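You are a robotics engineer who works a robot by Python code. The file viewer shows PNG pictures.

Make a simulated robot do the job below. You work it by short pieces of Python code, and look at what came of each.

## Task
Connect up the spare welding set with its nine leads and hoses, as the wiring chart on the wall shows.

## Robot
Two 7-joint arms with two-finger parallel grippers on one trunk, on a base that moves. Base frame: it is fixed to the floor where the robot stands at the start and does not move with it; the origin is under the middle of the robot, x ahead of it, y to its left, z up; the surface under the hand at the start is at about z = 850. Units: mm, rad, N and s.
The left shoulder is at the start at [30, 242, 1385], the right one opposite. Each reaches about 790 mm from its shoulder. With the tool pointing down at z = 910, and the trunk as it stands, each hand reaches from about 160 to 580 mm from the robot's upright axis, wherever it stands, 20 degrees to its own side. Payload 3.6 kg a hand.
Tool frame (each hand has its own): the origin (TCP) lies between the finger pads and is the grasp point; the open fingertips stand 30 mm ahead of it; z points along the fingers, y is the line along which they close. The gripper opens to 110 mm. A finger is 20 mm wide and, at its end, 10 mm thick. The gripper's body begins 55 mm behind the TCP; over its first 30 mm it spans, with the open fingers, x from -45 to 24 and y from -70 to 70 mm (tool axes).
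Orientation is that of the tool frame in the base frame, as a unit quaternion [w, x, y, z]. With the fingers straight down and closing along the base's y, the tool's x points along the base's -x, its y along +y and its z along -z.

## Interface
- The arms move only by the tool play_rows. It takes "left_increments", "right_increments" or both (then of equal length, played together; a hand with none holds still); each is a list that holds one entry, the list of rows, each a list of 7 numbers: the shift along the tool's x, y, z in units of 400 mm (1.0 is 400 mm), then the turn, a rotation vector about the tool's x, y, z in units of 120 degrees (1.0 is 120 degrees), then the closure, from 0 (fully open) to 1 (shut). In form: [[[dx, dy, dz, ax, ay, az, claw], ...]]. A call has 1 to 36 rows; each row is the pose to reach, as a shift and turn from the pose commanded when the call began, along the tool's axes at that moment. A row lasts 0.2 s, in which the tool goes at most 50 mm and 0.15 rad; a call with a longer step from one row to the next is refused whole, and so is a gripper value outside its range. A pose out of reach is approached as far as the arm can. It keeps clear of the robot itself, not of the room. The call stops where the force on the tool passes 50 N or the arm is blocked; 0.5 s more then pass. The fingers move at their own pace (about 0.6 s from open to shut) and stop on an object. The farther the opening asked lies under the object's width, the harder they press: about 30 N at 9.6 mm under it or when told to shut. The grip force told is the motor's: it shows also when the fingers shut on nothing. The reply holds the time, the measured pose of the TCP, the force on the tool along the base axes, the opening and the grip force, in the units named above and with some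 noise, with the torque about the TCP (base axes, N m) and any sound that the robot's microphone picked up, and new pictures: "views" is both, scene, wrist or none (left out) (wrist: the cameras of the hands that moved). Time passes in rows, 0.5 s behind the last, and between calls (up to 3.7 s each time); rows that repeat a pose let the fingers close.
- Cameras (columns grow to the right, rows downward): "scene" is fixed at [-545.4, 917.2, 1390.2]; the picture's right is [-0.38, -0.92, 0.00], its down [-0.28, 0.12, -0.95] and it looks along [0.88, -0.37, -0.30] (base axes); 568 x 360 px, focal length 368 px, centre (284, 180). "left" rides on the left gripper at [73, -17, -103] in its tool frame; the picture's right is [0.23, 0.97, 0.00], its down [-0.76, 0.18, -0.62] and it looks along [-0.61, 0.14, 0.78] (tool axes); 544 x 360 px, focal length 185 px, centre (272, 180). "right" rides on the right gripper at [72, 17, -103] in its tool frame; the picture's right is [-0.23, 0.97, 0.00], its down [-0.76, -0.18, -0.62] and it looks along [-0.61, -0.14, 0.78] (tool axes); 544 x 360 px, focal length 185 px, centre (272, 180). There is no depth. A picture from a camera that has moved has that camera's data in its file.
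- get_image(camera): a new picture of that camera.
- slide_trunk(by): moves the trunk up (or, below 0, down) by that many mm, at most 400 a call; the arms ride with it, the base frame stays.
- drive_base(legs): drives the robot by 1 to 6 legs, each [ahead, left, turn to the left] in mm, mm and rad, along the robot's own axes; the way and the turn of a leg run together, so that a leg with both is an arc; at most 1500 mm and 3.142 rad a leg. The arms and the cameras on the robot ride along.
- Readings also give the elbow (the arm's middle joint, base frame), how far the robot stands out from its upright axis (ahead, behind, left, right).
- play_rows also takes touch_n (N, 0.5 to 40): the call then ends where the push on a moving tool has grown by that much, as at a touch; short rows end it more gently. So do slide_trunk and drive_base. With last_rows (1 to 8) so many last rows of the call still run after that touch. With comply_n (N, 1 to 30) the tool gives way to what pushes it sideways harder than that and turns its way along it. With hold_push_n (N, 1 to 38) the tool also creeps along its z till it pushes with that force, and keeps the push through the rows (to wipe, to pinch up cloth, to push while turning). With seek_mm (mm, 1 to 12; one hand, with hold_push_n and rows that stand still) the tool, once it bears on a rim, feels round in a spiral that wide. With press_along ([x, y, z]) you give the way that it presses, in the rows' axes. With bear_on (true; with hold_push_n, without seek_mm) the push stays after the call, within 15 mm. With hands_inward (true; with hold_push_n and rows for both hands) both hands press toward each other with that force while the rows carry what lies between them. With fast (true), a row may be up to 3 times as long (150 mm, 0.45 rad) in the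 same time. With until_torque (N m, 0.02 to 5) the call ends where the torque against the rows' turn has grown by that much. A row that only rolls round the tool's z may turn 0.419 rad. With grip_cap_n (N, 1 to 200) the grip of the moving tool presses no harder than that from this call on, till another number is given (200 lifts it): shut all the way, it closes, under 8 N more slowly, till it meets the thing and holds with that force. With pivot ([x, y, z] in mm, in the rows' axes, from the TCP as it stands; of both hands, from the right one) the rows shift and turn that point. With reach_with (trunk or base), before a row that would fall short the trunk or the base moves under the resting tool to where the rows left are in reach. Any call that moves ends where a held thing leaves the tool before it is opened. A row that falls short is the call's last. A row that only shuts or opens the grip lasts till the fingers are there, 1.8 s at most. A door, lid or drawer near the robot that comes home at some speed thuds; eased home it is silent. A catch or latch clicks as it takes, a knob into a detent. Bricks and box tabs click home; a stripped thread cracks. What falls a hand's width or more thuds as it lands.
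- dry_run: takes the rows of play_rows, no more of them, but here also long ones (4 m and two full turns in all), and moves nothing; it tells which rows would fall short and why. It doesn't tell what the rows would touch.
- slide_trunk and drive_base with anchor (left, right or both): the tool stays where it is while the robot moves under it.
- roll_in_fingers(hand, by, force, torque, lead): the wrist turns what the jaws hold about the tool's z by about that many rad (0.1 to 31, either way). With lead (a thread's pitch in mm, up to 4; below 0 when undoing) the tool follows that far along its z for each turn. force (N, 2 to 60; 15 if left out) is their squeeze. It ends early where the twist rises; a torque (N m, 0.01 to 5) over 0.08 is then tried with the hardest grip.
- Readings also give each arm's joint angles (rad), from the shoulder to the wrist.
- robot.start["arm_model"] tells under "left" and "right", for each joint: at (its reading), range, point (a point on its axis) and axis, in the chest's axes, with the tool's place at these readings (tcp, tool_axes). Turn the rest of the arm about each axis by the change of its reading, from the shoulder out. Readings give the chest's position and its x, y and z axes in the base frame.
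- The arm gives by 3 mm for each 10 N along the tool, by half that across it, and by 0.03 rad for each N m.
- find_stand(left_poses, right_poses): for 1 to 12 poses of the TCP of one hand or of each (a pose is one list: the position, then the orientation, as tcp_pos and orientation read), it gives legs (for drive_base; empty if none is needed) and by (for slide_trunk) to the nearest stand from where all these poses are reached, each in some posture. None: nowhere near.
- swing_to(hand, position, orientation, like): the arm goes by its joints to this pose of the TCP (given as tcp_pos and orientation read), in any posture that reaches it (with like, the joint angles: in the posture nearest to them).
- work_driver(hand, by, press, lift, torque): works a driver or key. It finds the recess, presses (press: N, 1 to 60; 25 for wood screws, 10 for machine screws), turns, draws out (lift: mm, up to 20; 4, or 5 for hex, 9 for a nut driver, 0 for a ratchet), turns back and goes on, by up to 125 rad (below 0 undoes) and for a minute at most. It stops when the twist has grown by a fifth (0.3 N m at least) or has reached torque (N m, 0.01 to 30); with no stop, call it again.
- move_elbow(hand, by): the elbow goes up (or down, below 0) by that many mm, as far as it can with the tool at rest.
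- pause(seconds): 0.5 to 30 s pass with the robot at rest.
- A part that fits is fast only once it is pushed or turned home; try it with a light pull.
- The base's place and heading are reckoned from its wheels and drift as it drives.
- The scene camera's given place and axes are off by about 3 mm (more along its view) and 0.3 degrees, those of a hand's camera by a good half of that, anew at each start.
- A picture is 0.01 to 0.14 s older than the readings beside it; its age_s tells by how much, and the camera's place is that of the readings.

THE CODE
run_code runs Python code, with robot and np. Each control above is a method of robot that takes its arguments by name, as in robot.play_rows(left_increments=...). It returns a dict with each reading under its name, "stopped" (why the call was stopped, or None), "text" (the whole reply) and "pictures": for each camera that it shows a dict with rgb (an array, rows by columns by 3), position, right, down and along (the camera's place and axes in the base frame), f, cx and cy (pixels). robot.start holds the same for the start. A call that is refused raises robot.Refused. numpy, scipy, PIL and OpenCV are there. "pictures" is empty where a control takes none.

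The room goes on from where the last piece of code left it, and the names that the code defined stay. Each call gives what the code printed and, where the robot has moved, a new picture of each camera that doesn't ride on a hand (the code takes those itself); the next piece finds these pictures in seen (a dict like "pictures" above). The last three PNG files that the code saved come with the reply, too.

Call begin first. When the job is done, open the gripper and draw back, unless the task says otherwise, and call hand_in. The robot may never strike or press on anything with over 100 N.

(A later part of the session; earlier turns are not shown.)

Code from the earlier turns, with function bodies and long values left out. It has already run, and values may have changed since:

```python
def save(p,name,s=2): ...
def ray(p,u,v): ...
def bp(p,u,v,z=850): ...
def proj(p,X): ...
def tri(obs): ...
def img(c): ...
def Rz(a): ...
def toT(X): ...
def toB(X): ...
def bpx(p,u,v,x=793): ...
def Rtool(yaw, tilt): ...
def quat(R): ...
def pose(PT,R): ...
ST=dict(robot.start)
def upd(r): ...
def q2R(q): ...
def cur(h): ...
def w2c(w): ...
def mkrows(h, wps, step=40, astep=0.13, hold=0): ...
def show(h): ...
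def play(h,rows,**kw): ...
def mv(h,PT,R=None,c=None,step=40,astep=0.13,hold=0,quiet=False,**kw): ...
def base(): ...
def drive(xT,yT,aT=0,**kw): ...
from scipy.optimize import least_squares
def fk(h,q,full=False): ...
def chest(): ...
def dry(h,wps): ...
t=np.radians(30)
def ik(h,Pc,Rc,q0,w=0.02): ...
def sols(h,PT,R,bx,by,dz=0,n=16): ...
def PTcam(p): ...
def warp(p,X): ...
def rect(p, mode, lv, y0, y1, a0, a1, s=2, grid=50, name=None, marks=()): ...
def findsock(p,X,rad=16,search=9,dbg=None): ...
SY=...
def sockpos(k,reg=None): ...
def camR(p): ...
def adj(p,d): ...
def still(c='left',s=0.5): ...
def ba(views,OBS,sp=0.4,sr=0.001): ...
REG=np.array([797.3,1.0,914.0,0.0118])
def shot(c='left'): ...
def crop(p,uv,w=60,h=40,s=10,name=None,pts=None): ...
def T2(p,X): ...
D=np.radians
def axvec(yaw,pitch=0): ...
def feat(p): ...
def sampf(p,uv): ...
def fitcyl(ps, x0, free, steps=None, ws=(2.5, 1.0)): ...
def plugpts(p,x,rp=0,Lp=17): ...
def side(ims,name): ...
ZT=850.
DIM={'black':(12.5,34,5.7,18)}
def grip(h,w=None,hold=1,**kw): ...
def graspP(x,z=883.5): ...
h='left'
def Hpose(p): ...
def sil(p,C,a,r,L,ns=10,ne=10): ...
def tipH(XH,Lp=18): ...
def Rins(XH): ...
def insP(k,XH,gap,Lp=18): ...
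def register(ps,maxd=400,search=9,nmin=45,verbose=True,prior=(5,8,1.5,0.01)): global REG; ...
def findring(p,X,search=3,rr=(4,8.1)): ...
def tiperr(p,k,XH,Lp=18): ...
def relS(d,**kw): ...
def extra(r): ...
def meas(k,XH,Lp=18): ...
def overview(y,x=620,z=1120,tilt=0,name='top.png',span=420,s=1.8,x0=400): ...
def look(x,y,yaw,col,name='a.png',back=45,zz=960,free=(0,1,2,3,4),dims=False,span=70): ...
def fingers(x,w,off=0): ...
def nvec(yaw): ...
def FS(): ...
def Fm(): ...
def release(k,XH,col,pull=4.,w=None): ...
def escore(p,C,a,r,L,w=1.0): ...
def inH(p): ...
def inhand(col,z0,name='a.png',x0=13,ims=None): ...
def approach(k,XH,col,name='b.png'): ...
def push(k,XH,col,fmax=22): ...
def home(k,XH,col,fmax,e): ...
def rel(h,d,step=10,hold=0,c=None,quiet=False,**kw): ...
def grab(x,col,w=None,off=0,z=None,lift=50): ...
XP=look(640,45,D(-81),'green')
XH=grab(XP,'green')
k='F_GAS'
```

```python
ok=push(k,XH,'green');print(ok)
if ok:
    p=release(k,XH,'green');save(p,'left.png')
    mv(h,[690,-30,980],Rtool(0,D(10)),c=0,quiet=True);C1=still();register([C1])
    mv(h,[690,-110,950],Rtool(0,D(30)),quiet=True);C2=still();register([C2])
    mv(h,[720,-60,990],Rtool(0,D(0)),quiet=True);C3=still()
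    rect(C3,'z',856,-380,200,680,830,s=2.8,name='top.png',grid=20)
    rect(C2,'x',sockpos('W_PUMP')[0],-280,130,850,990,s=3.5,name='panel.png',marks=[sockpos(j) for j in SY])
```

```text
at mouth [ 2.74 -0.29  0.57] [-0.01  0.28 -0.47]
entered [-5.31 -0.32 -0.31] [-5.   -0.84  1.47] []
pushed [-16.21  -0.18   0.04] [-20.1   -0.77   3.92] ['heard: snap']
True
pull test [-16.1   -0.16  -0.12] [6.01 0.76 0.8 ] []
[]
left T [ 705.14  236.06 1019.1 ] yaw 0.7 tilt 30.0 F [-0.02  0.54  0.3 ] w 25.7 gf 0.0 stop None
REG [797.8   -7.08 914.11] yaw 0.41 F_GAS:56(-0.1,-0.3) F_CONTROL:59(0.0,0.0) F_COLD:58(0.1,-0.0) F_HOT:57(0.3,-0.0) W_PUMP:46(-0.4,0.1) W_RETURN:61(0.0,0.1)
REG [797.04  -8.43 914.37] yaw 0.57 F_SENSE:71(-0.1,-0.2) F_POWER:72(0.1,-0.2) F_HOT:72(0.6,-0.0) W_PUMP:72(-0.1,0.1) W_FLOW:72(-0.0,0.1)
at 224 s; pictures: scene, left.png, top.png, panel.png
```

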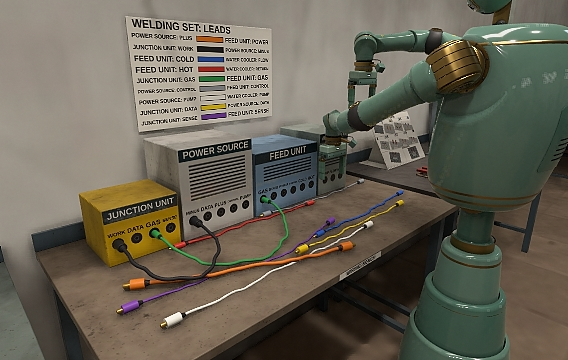

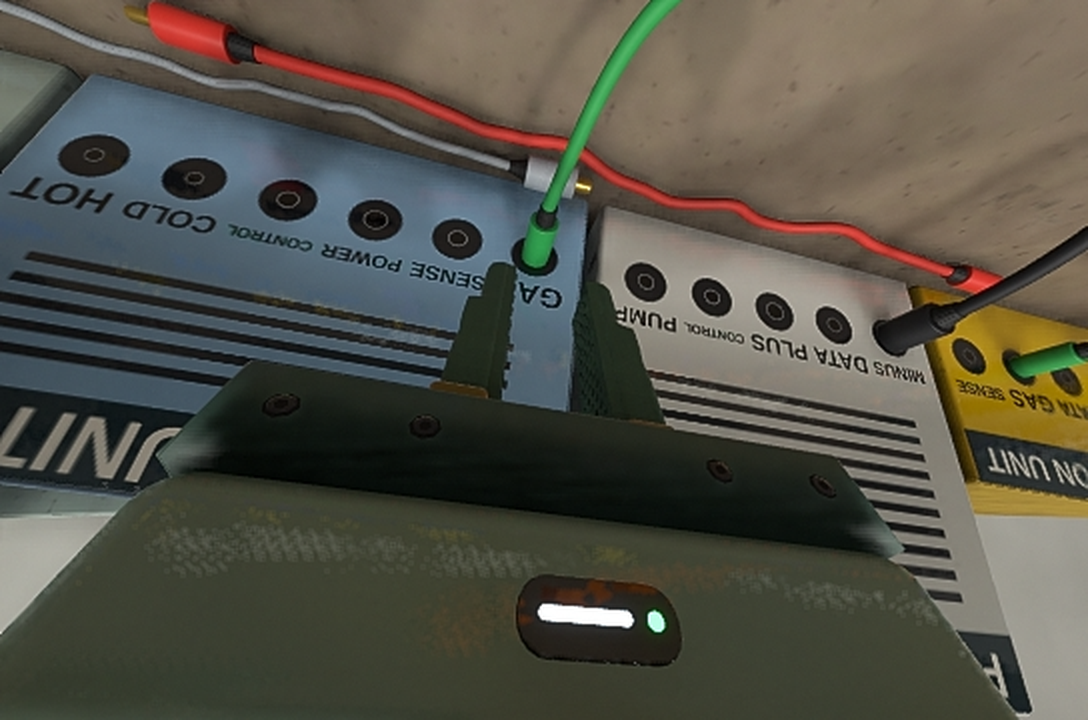

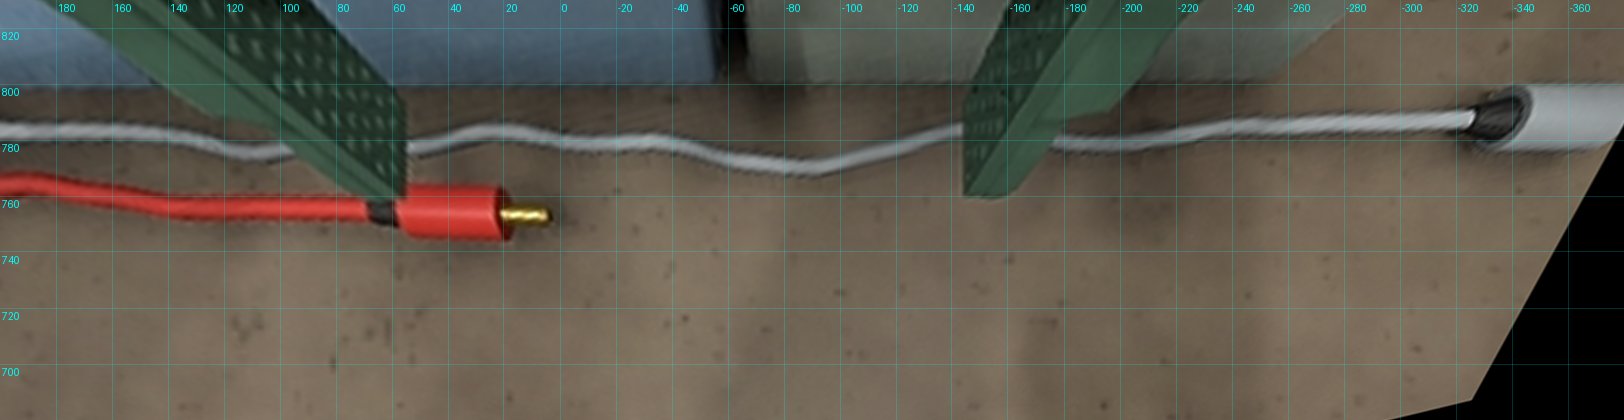

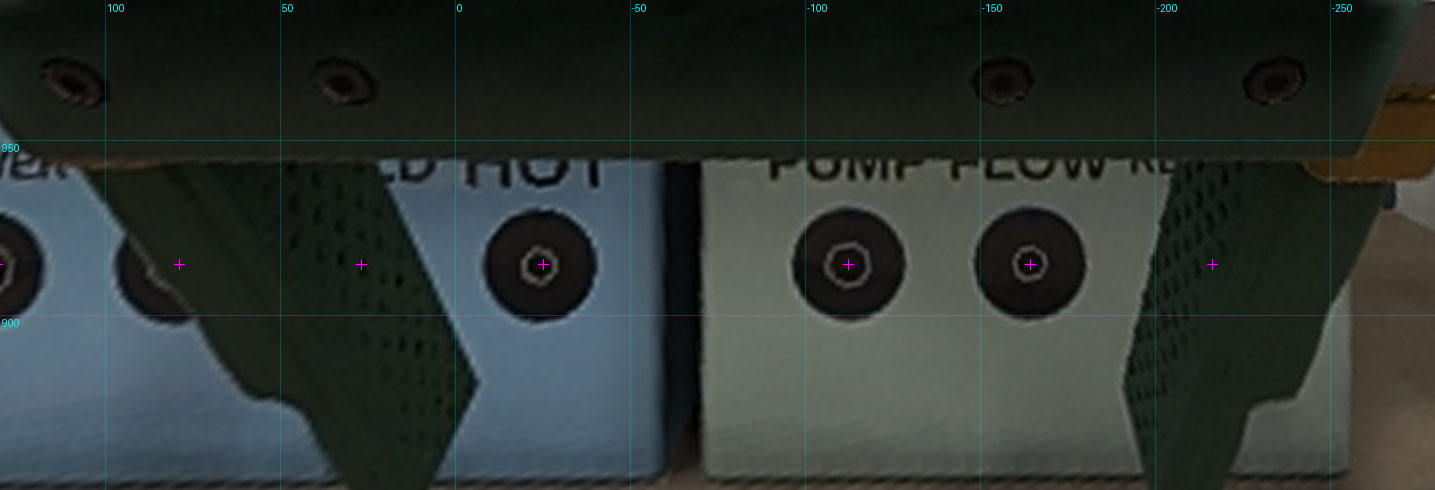

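```python
for j in SY:
    if j[0]=='W':SY[j]-=0.8
DIM['red']=(8.5,34,3.2,16)
mv(h,[700,38,940],Rtool(0,t),c=0.98,quiet=True);p=still();register([p])
x,sc=fitcyl([p],[753,38,858.5,D(-90),0,8.5,34],[0,1,3],ws=(3,1.5,1));print(x,sc)
mv(h,[x[0]+10.5,x[1]+3,925],None,step=15,touch_n=3)
mv(h,[x[0]+10.5,x[1]+3,885],None,step=5,touch_n=3)
p=still();a=crop(p,(272,130),110,70,4)
r=rel(h,[-95,-8,0],step=8,touch_n=6)
p=still();b=crop(p,(272,130),110,70,4);side([a,b],'a.png')
rel(h,[12,0,0],quiet=True);rel(h,[0,0,60],step=20,quiet=True)
p=overview(0,x=640,z=1060,span=300,s=2.5,x0=520)
```

```text
REG [797.76  -6.54 913.99] yaw 0.50 P_PUMP:72(0.0,-0.0) F_GAS:57(-0.0,-0.0) F_SENSE:72(-0.1,-0.0) F_POWER:72(0.0,-0.0) F_HOT:72(0.1,0.0) W_PUMP:72(0.0,-0.0) W_FLOW:72(-0.0,-0.0) W_RETURN:58(0.0,0.0)
[754.22  34.92 858.5   -1.55   0.     8.5   34.  ] 5.25910758972168
left T [763.89  39.16 924.5 ] yaw -0.2 tilt 29.9 F [ 1.04 -0.05 -0.8 ] w 2.8 gf 0.1 stop None
left T [766.92  37.55 885.8 ] yaw -0.2 tilt 29.9 F [-0.32  0.01 -0.1 ] w 2.8 gf 0.1 stop None
left T [671.57  29.2  885.4 ] yaw -0.1 tilt 30.1 F [ 0.19 -0.07  0.1 ] w 2.8 gf 0.0 stop None
REG [797.83  -6.51 913.62] yaw 0.45 P_PUMP:68(0.3,0.1) F_GAS:52(-0.1,0.1) F_SENSE:69(-0.1,0.0) F_POWER:71(-0.1,0.1) F_HOT:71(-0.1,-0.0) W_PUMP:72(-0.1,0.0) W_FLOW:71(-0.0,-0.1) W_RETURN:72(0.1,-0.1)
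at 240 s; pictures: scene, a.png, top.png
```

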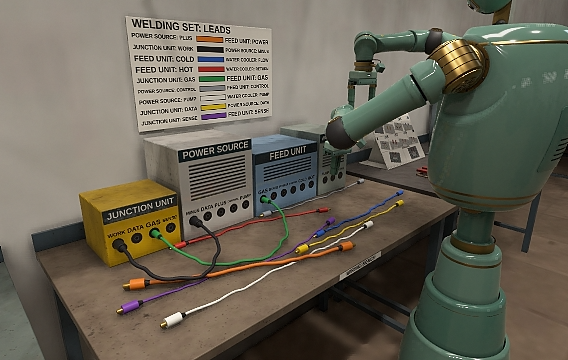

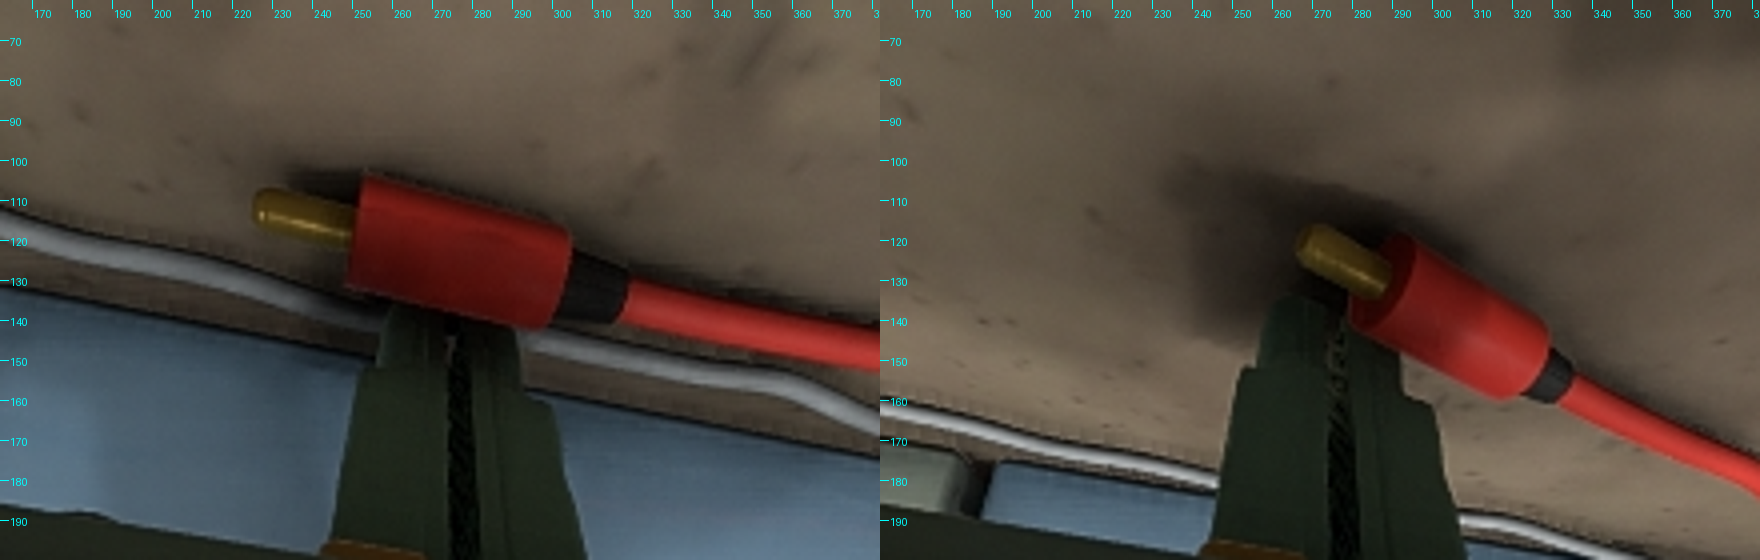

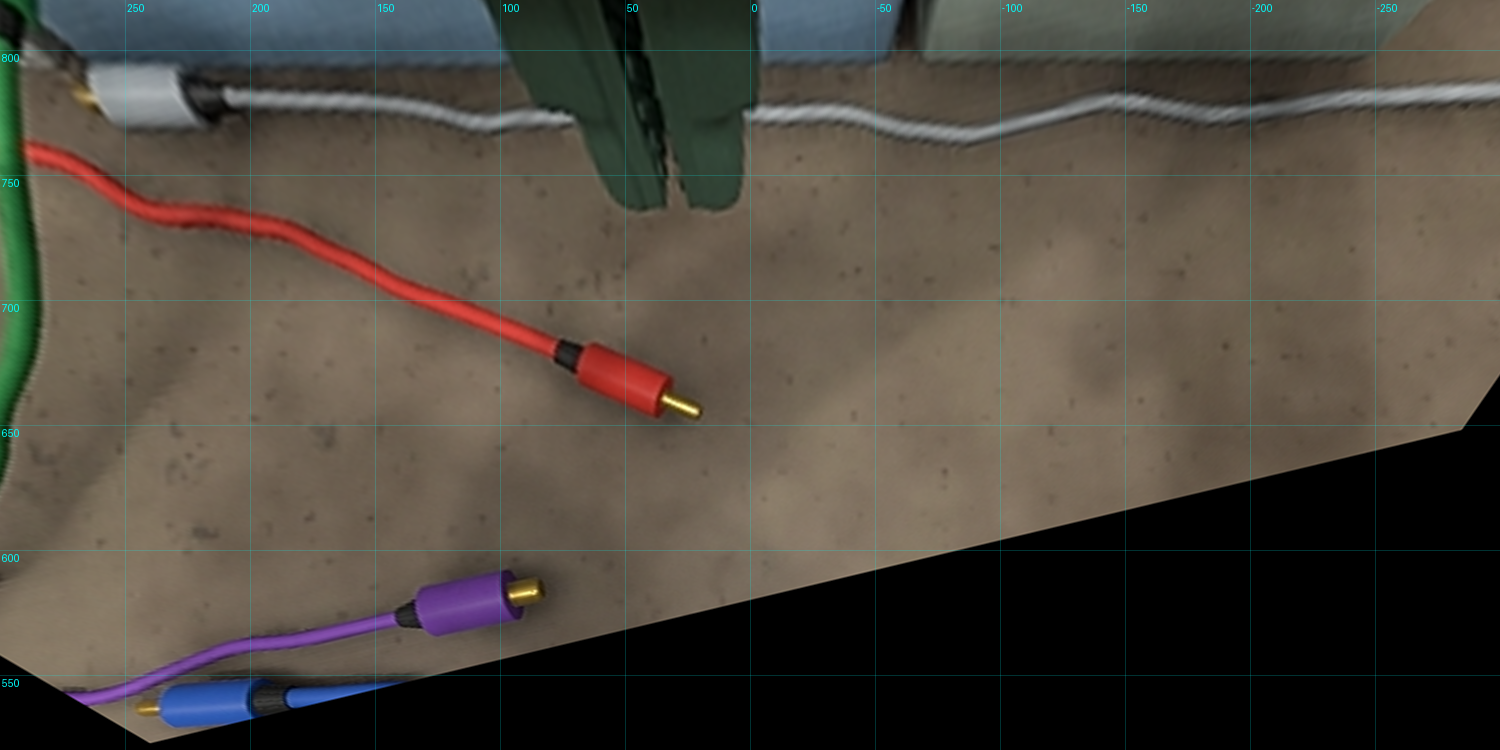

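```python
mv(h,[640,20,1010],Rtool(D(-60),0),quiet=True)
XP=look(668,50,D(-113),'red',free=(0,1,2,3),dims=True)
XP[2]=ZT+8.5
XH=grab(XP,'red',lift=40)
```

```text
plug [668.04  49.05 858.04] yaw,pitch [-114.07    0.  ] r,L [ 8.53 33.87] sc 5.14 flat fit [667.82  49.19 858.5 ] -112.6079869699479 q [0.853, 0.314, -0.913, 0.747, 1.855, -1.641, -1.302]
left T [673.91  63.38 886.4 ] yaw -114.1 tilt 29.8 F [-0.8  -0.46  0.4 ] w 16.3 gf 30.0 stop None
z 887.4 886.4 887.6042317556596
inhand [ 14.12   1.4  -27.6 ] 4.21 free [ 14.4   1.4 -27.6] pitch 0.9 4.26 w 16.3
left T [672.24  63.44 926.7 ] yaw -114.0 tilt 29.8 F [-0.08  0.67  0.  ] w 16.3 gf 30.3 stop None
inhand [ 14.16   1.4  -27.6 ] 4.48 free [ 14.35   1.4  -27.6 ] pitch 0.7 4.52 w 16.3
at 253 s; pictures: scene, a.png, b.png
```

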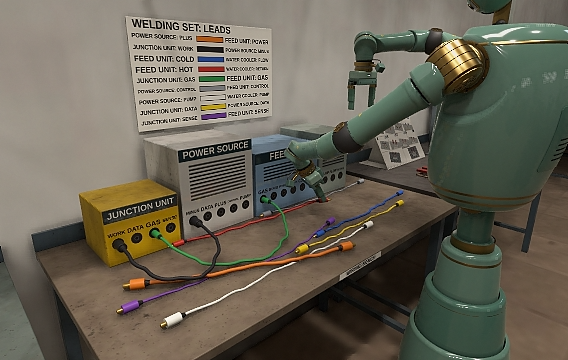

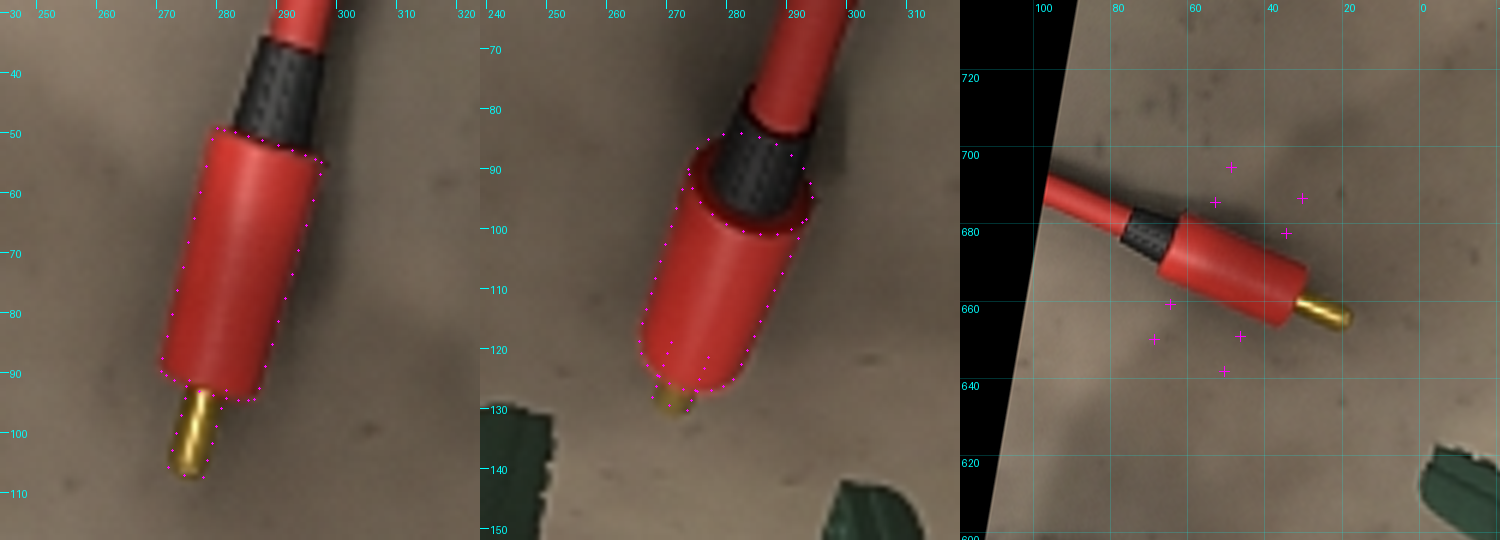

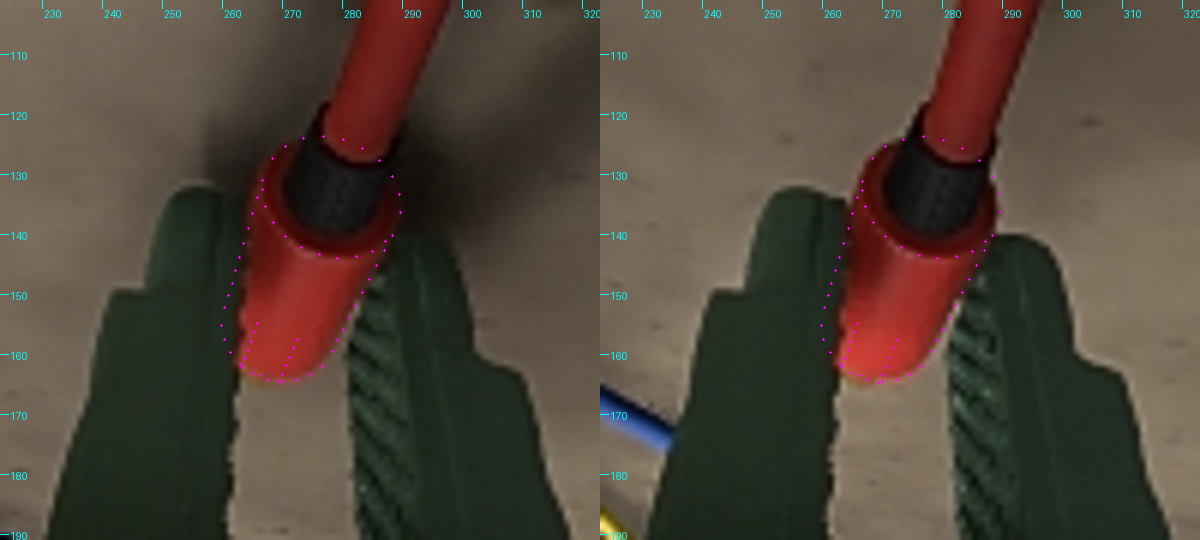

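```python
mv(h,[650,10,985],Rtool(D(-95),t),quiet=True)
r=upd(robot.slide_trunk(by=-50));print(r['text']);show(h)
mv(h,[650,0,920],Rtool(D(-95),t),quiet=True)
mv(h,[650,0,887],None,step=6,touch_n=3)
grip(h,29);rel(h,[0,0,20],quiet=True);p=still()
x0=[*(p['P']+14.2*axvec(D(-95)))[:2],858.5,D(-95),0,8.5,34]
XP,sc=fitcyl([p],x0,[0,1,3]);print(XP,np.degrees(XP[3]),sc)
crop(p,proj(p,XP[:3]),50,45,6,pts=plugpts(p,XP,3.2,16),name='a.png')
XH=grab(XP,'red',lift=40)
```

```text
t: 255.1
left_tcp_pos: [609.3, 225.1, 936.2]
left_orientation: [0.206, 0.59, 0.765, -0.159]
left_ft_force: [0.4, -0.3, -0.8]
left_wrist_torque: [-0.04, -0.02, -0.02]
left_grip_width: 16.3
left_grip_force: 30.1
left_joint angles: [0.777, 0.501, -0.969, 1.372, 1.74, -1.484, -0.649]
left_elbow: [302.0, 390.6, 1135.4]
right_tcp_pos: [624.9, 117.7, 1216.3]
right_orientation: [0.0, -0.17, 0.986, 0.0]
right_ft_force: [-0.8, -1.3, 0.3]
right_wrist_torque: [-0.01, -0.02, 0.03]
right_grip_width: 110.1
right_grip_force: 0.0
right_joint angles: [1.99, 0.127, -1.841, 1.454, -1.688, 1.689, -2.41]
right_elbow: [601.5, -169.4, 1441.7]
trunk travel left (down, up): [-448.0, 315.0]
robot x, y, heading: [198.2, -40.8, 0.339]
stands out: [539.0, 316.0, 449.0, 319.0]
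chest position: [220.1, -34.2, 1337.0]
chest axes: [[0.9417, 0.3331, -0.0472], [-0.3334, 0.9428, 0.0], [0.0445, 0.0158, 0.9989]]
left T [649.49   8.8  936.2 ] yaw -94.8 tilt 30.2 F [ 0.28 -0.42 -0.8 ] w 16.3 gf 30.1 stop None
left T [649.35  -0.27 887.5 ] yaw -94.8 tilt 30.0 F [-0.98  0.24 -0.2 ] w 16.3 gf 29.5 stop None
[648.06 -13.79 858.5   -1.69   0.     8.5   34.  ] -96.82317984411573 4.619596481323242
left T [650.03   0.44 883.6 ] yaw -96.4 tilt 30.1 F [0.13 0.06 0.1 ] w 16.2 gf 30.1 stop None
z 882.0 883.6 882.5993907551044
inhand [ 17.86   1.4  -24.3 ] 3.90 free [ 17.41   1.4  -24.3 ] pitch 1.3 3.94 w 16.2
left T [649.76   2.66 922.5 ] yaw -96.4 tilt 30.1 F [0.67 0.4  0.  ] w 16.2 gf 30.5 stop None
inhand [ 17.42   1.4  -24.3 ] 4.10 free [ 17.39   1.4  -24.3 ] pitch 1.3 4.16 w 16.2
at 264 s; pictures: scene, a.png, b.png
```

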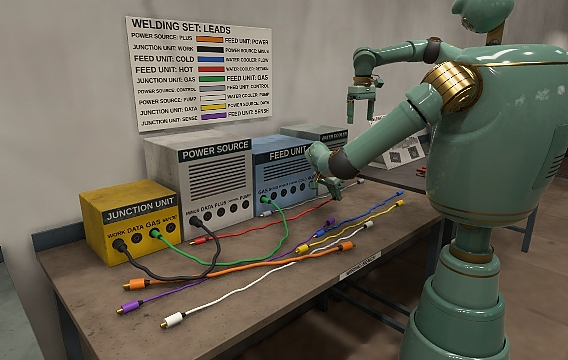

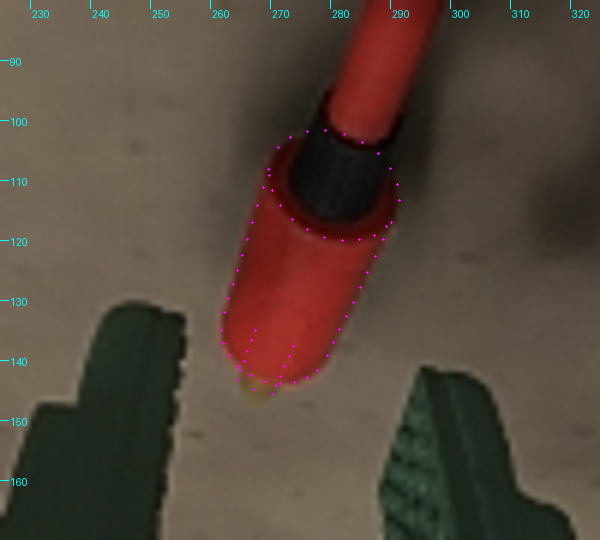

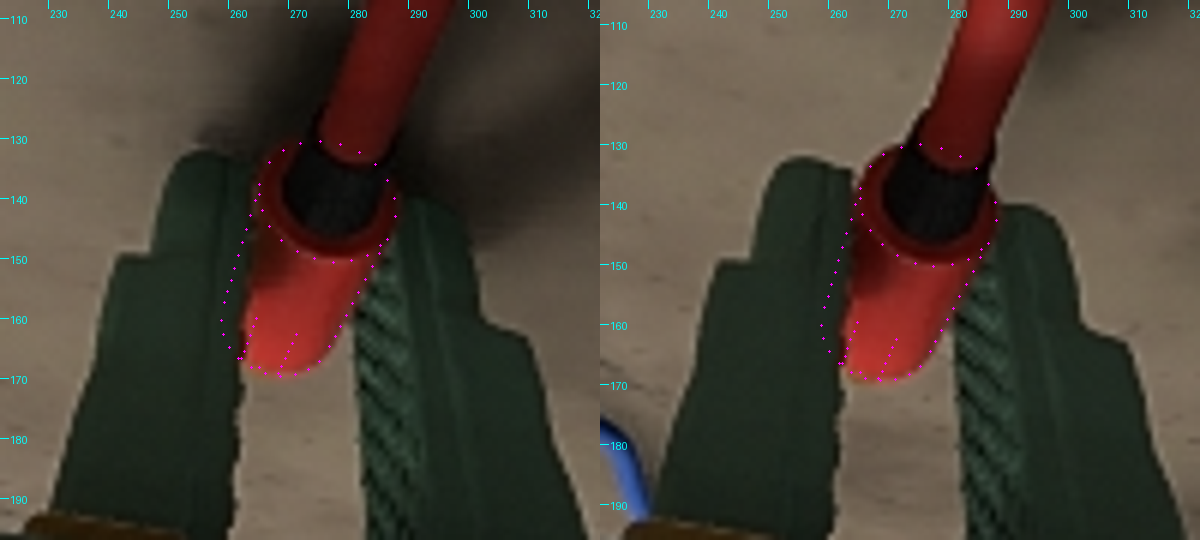

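```python
mv('right',[480,-380,1280],Rtool(D(-30),0))
mv('right',[300,-560,1250],Rtool(D(-70),0));print(ST['right_joint angles'],toT(ST['right_elbow']))
dry('right',[([250,-520,1200],Rtool(D(-100),D(-35)))])
mv('right',[250,-520,1200],Rtool(D(-100),D(-35)))
p=still('right');save(p,'right.png')
rect(p,'z',150,-800,200,-200,700,s=1,grid=100,name='top.png')
```

```text
right T [ 479.6  -379.88 1280.  ] yaw -30.3 tilt 0.4 F [-0.73  0.05 -0.3 ] w 110.1 gf 0.0 stop None
right T [ 299.94 -559.2  1252.4 ] yaw -69.4 tilt 0.4 F [-0.36 -0.4   0.6 ] w 110.1 gf 0.2 stop None
[1.834, 2.232, -1.18, 2.48, -2.342, 2.695, -2.77] [  47.95 -610.84 1313.5 ]
3 right hand would fall short: row 3 (row 3: joint 2 at its end (1 is at the shoulder); short by 5.0 mm and 0.052 rad; another posture of the arm reaches the last pose; with reach_with the robot looks for a place from which the rows are in reach)
right T [ 252.37 -523.36 1202.5 ] yaw -98.6 tilt 32.7 F [ 0.32 -0.01 -0.3 ] w 110.1 gf 0.0 stop None
at 271 s; pictures: scene, right.png, top.png
```

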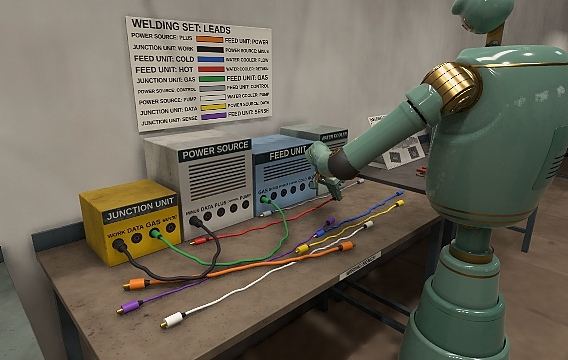

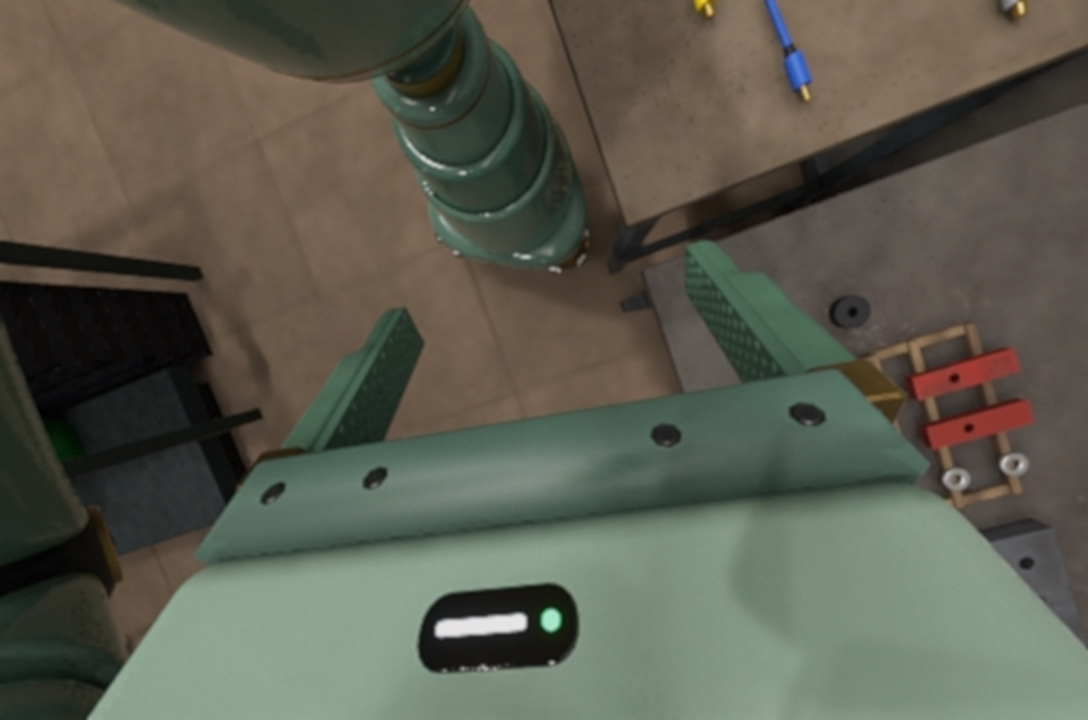

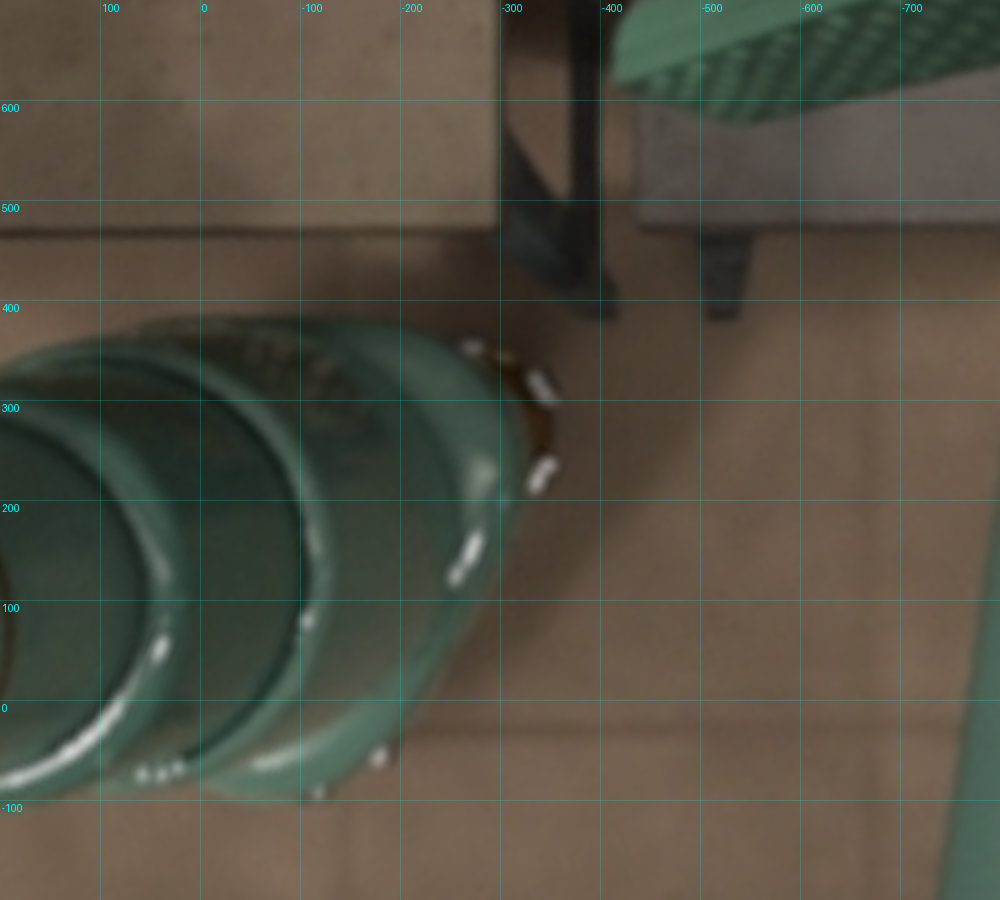

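```python
for uv in [(200,272),(260,414)]: print(bp(p,uv[0]/2,uv[1]/2,0))
mv('right',[480,-430,1270],Rtool(D(-30),0));print(ST['right_joint angles'],toT(ST['right_elbow']),ST['stands out'])
dry('left',[([620,-150,960],Rtool(D(-90),t)),([580,-330,980],Rtool(D(-80),t)),([560,-350,1150],Rtool(D(-80),t))])
dry('left',[([620,-150,960],Rtool(D(-60),t)),([700,-214,940],Rtool(0,t)),([772,-214,938],Rtool(0,t))])
```

```text
[-1109.3    167.81     0.  ]
[-1103.46  -439.68     0.  ]
right T [ 480.99 -429.28 1269.8 ] yaw -29.8 tilt 0.2 F [ 0.79  0.14 -0.9 ] w 110.1 gf 0.0 stop None
[2.07, 1.344, -1.595, 2.281, -2.042, 2.285, -2.473] [ 304.21 -646.   1382.6 ] [542.0, 316.0, 437.0, 605.0]
6 every row is in reach
6 left hand would fall short: row 6 (row 6: joint 2 at its end (1 is at the shoulder); short by 33.0 mm and 0.0 rad; the last pose is in reach with the trunk moved by -150.0 mm; with reach_with the robot looks for a place from which the rows are in reach)
at 274 s; pictures: scene
```

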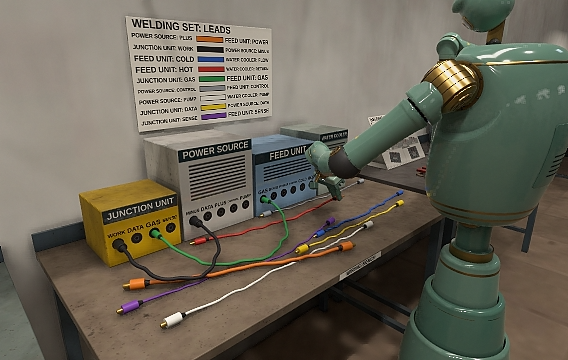

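```python
mv(h,[650,-40,950],Rtool(D(-85),t),quiet=True)
r=upd(robot.drive_base(legs=[[0,0,float(D(-30))]],anchor='left'));print(np.array(base()),r['stopped']);show(h)
mv(h,[610,-200,960],Rtool(D(-95),t),step=20)
mv(h,[570,-340,980],Rtool(D(-95),t),step=20)
p=shot('scene');rect(p,'z',858,-420,700,400,820,s=1.4,name='top.png')
```

```text
[ 178.91 -108.02   -0.5 ] None
left T [646.71 -32.01 949.8 ] yaw -84.3 tilt 30.3 F [ 0.81 -0.71 -1.2 ] w 16.2 gf 29.6 stop None
left T [ 610.88 -200.3   959.1 ] yaw -94.9 tilt 29.7 F [-0.85 -0.02  0.2 ] w 16.2 gf 30.1 stop None
left T [ 570.11 -339.69  981.2 ] yaw -94.8 tilt 30.2 F [-0.1  1.2 -0.3] w 16.2 gf 29.9 stop None
at 285 s; pictures: scene, top.png
```

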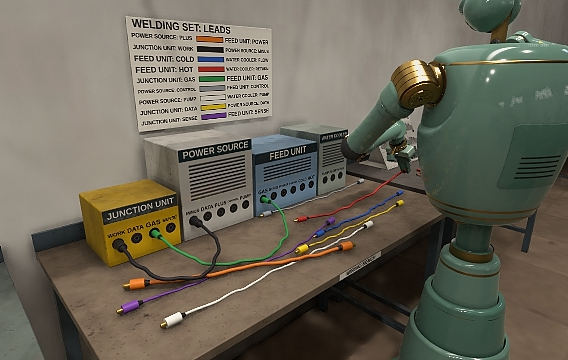

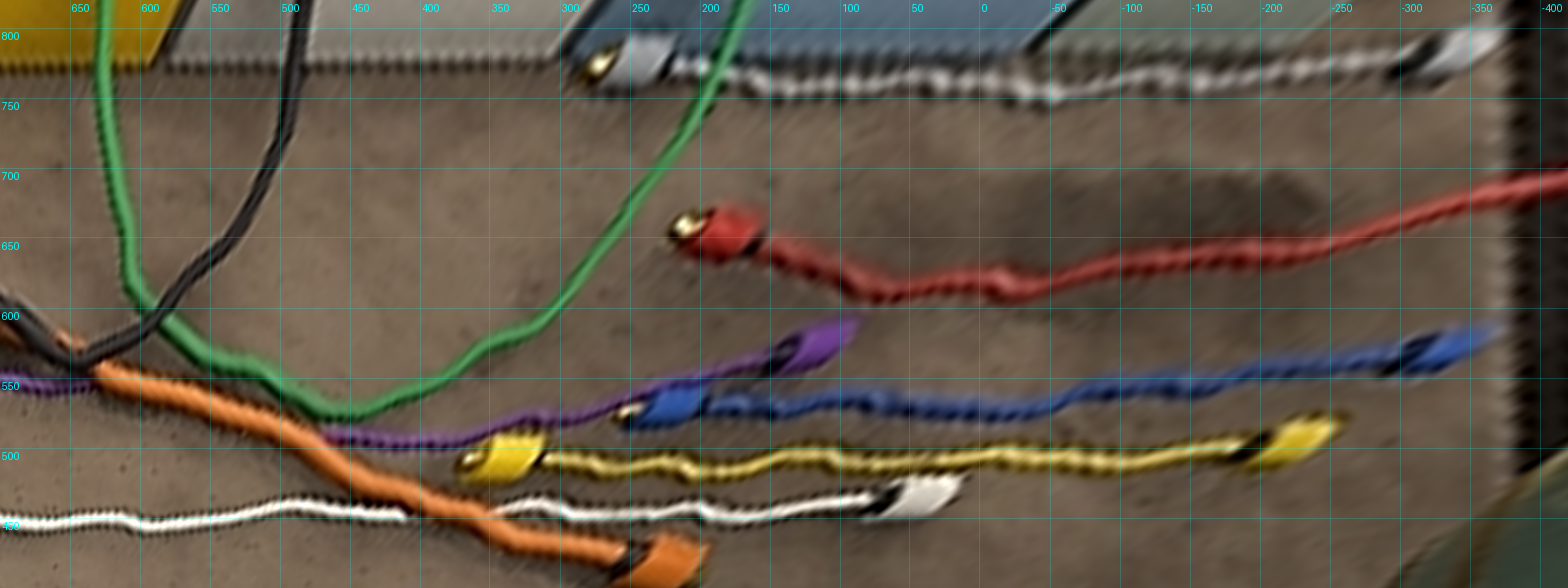

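```python
mv(h,[590,-385,1130],Rtool(D(-85),t),step=20)
p=shot('scene');rect(p,'z',858,-420,700,400,820,s=1.4,name='top.png')
mv(h,[640,-290,1010],Rtool(D(-45),t),step=25)
XH=inhand('red',-24.3,x0=17);XH[4]=D(0.8)
k='W_RETURN'
p=approach(k,XH,'red');print(ST['left_joint angles'])
```

```text
left T [ 589.84 -386.14 1130.8 ] yaw -85.4 tilt 30.0 F [-0.4   0.67  0.2 ] w 16.2 gf 30.2 stop None
left T [ 640.47 -287.8  1009.2 ] yaw -44.7 tilt 30.1 F [-0.58  1.05 -1.  ] w 16.2 gf 30.1 stop None
inhand [ 16.61   1.4  -24.3 ] 4.00 free [ 17.24   1.4  -24.3 ] pitch 1.7 4.15 w 16.2
REG [789.18   3.   915.41] yaw 1.21 F_CONTROL:72(0.2,-0.2) F_COLD:70(-0.0,-0.1) F_HOT:72(-0.1,0.0) W_PUMP:72(0.0,0.3)
REG [790.89   2.86 915.33] yaw 1.19 F_CONTROL:70(0.0,-0.0) F_COLD:69(-0.1,-0.1) F_HOT:72(-0.1,0.0) W_PUMP:72(0.1,0.1)
ring [1.6 0.2] 4.0 29.7 tip [13.12 -0.32 -1.01] [ 0.29 -0.02]
left T [ 740.15 -208.21  940.9 ] yaw 1.5 tilt 29.2 F [ 0.24 -0.51 -1.2 ] w 16.2 gf 30.1 stop None
inhand now [ 17.88   1.4  -24.3 ] 4.8 3.65
[0.709, 0.326, -0.901, 1.414, 0.77, -1.799, 1.854]
at 296 s; pictures: scene, top.png, a.png, b.png
```

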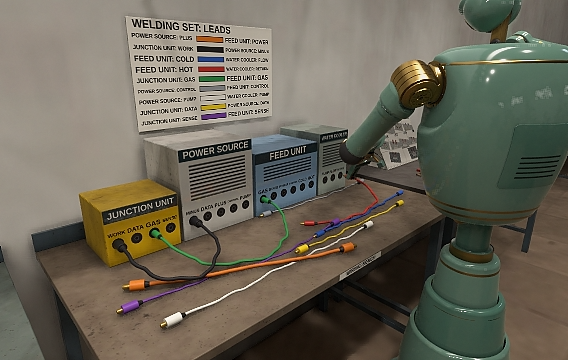

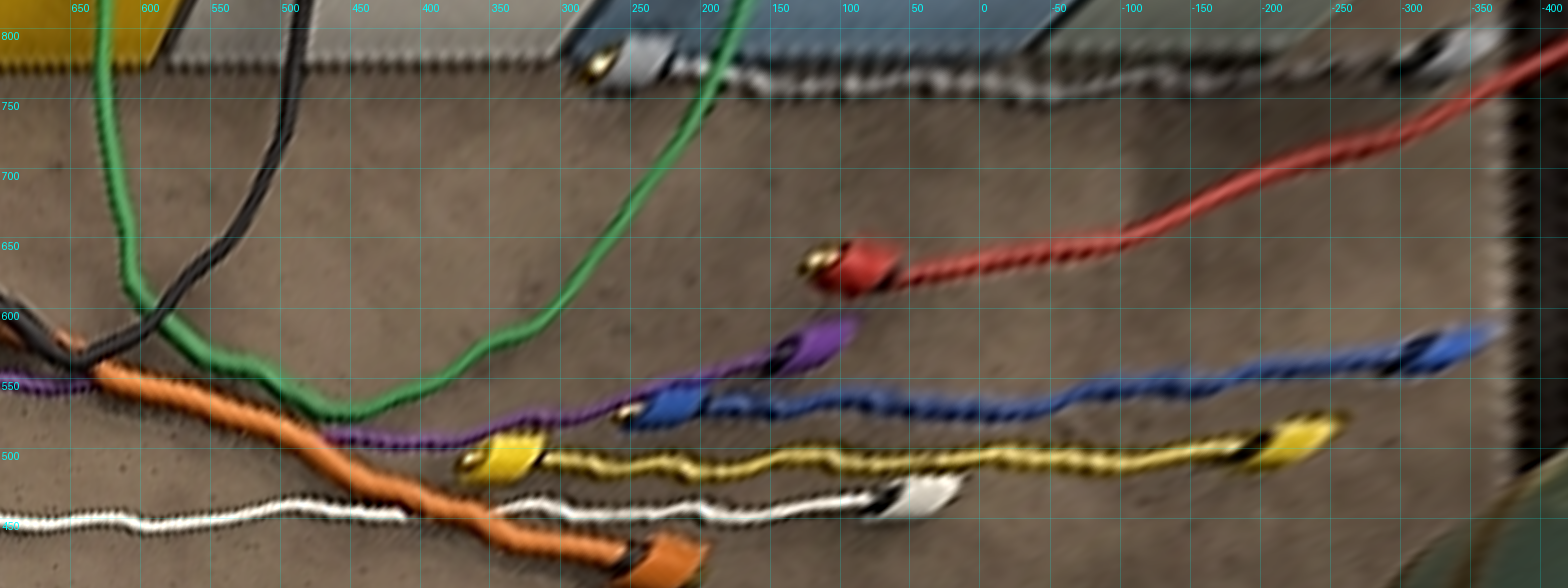

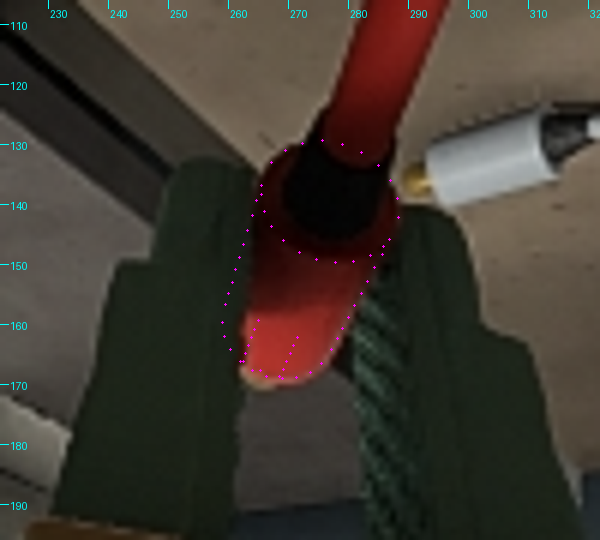

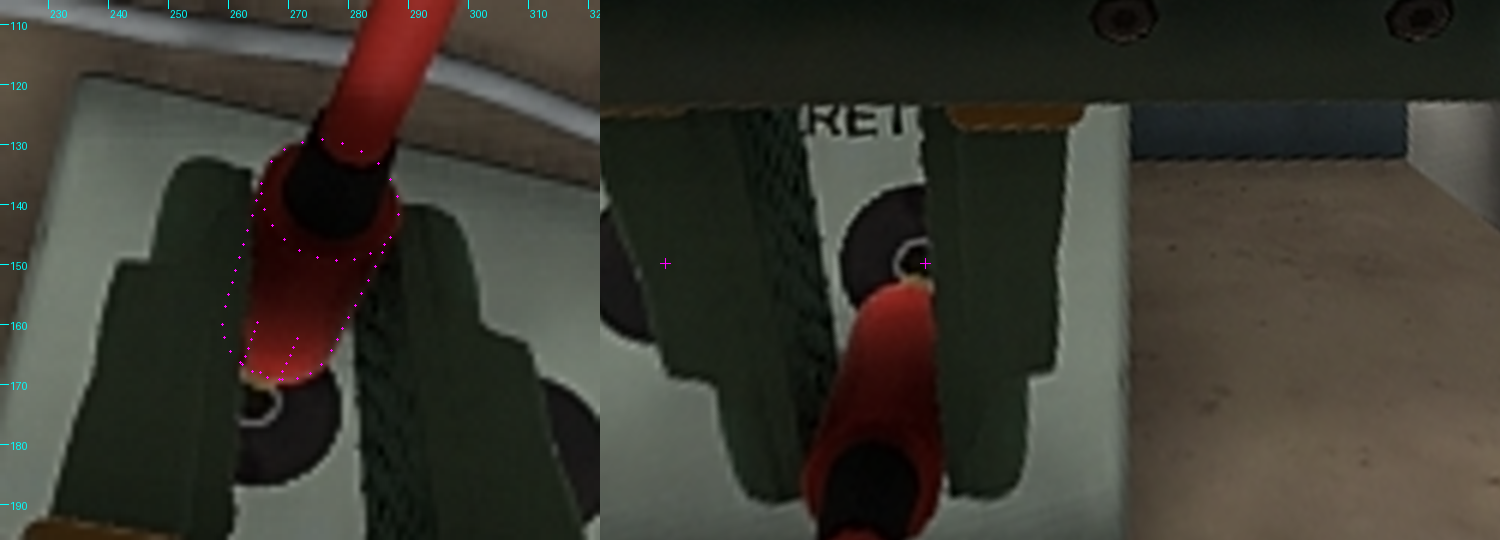

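```python
def register(ps,maxd=400,search=9,nmin=45,verbose=True,prior=(5,8,1.5,0.01),ring=None):
    global REG
    reg0=REG.copy();RG=[]
    for it in range(2):
        O=[]
        for p in ps:
            for k in SY:
                X=sockpos(k)
                if np.linalg.norm(X-p['position'])>maxd or k in DONE:continue
                f=findsock(p,X,search=search if it==0 else 2)
                if f and f['n']>=nmin and abs(f['r']-16)<(1.0 if it==0 else .45):O.append((p,k,f))
        if ring and (it==1 or not O):
            X=sockpos(ring);d,rr,sc=findring(ps[0],X)
            if sc>15: RG=[(ps[0],ring,proj(ps[0],X+[0,*d]))]
        if not O and not RG: print('no sockets');return []
        def fn(g):
            r=[]
            for p,k,f in O:
                X=sockpos(k,g);w=(f['n']/72)**2
                r+=list(w*(proj(p,X)-f['uv'])/0.15)
                r.append(w*(f['r']*(X[0]-p['position'][0])/(f['C'][0]-p['position'][0])-16.0)/0.12)
            for p,k,uv in RG: r+=list((proj(p,sockpos(k,g))-uv)/0.15)*2
            return np.r_[r,(g-reg0)/np.array(prior)]
        s=least_squares(fn,REG,loss='soft_l1',x_scale=[1,1,1,.002]);REG=s.x
    if verbose:print('REG',REG[:3],'yaw %.2f'%np.degrees(REG[3]),' '.join('%s:%d(%.1f,%.1f)'%(k,f['n'],*(f['C']-sockpos(k))[1:]) for p,k,f in O),[proj(p,sockpos(k))-uv for p,k,uv in RG])
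    return O
DONE={'J_WORK','P_MINUS','J_GAS','F_GAS'}
register([p],search=3,prior=(5,5,2,0.02),ring=k);print(findring(p,sockpos(k)),tiperr(p,k,XH,16))
for j in ['F_CONTROL','F_COLD','F_HOT','W_PUMP','W_FLOW']: print(j,findring(p,sockpos(j)))
```

```text
REG [790.7    4.75 914.59] yaw 1.40 F_CONTROL:70(-1.9,0.7) F_COLD:69(-2.1,0.7) F_HOT:72(-2.1,0.8) W_PUMP:72(-1.9,0.9) [array([-0.11,  0.04])]
(array([0., 0.]), np.float64(4.0), np.float32(29.579786)) (array([15.27,  1.52, -1.75]), array([ 0.08, -0.02]))
F_CONTROL (array([0.8, 0. ]), np.float64(6.0), np.float32(12.595601))
F_COLD (array([0.4, 0. ]), np.float64(4.5), np.float32(23.738129))
F_HOT (array([0.2, 0. ]), np.float64(4.5), np.float32(38.450085))
W_PUMP (array([-0.2, -0.2]), np.float64(5.75), np.float32(49.259686))
W_FLOW (array([-0.2, -1.2]), np.float64(4.0), np.float32(3.321492))
at 296 s; pictures: none, as the robot has not moved
```

```python
def meas(k,XH,Lp=18):
    p=shot();e=tiperr(p,k,XH,Lp)[0]
    register([p],search=3,verbose=False,prior=(.8,.8,.8,0.001),ring=k if e[0]>8 else None);return p,tiperr(p,k,XH,Lp)[0]
def approach(k,XH,col,name='b.png'):
    r,L,rp,Lp=DIM[col]
    mv(h,insP(k,XH,50,Lp)+[0,0,12],Rins(XH),quiet=True);p=still();register([p],search=12,prior=(6,10,1.5,0.01),ring=k)
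    mv(h,insP(k,XH,15,Lp),Rins(XH),step=15,quiet=True,touch_n=6);p=still();register([p],search=4,prior=(2,2,1.5,0.004),ring=k)
    d,rr,sc=findring(p,sockpos(k));print('ring',d,rr,round(float(sc),1),'tip',*tiperr(p,k,XH,Lp));show(h)
    q=inH(p);x,sc=fitcyl([q],XH,[0,4],ws=(1,));print('inhand now',x[:3],np.degrees(x[4]).round(1),round(sc,2))
    S=sockpos(k)
    side([crop(q,proj(q,XH[:3]),50,45,6,pts=plugpts(q,XH,rp,Lp)),rect(p,'x',S[0],S[1]-115,S[1]+65,860,968,s=5,marks=[sockpos(j) for j in SY],grid=0)],name)
    return p
XH[0]=17.3;XH[4]=D(1.5)
ok=push(k,XH,'red');print(ok)
if ok:
    p=release(k,XH,'red');DONE.add(k);save(p,'left.png')
    p=overview(0,x=620,z=1100,span=400,s=2,x0=480)
```

```text
at mouth [ 2.78 -0.98 -0.07] [ 0.43 -0.35 -0.3 ]
at mouth [ 2.2  -0.08  0.34] [-0.1   0.08 -0.56]
entered [-6.32 -0.33  0.39] [-3.65  2.21  1.12] []
pushed [-17.63  -0.4    0.96] [-13.66   4.05  -0.05] ['heard: snap']
True
pull test [-17.85  -0.38   0.42] [ 2.61  0.77 -1.58] []
[]
left T [ 707.88 -208.88 1017.5 ] yaw 1.4 tilt 29.3 F [ 0.03 -0.22 -0.4 ] w 26.4 gf 0.1 stop None
REG [788.79   3.53 914.11] yaw 1.48 F_SENSE:65(-0.0,0.1) F_COLD:65(0.0,0.0) W_PUMP:71(-0.0,-0.2) W_FLOW:70(-0.0,0.1) []
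at 316 s; pictures: scene, left.png, top.png
```

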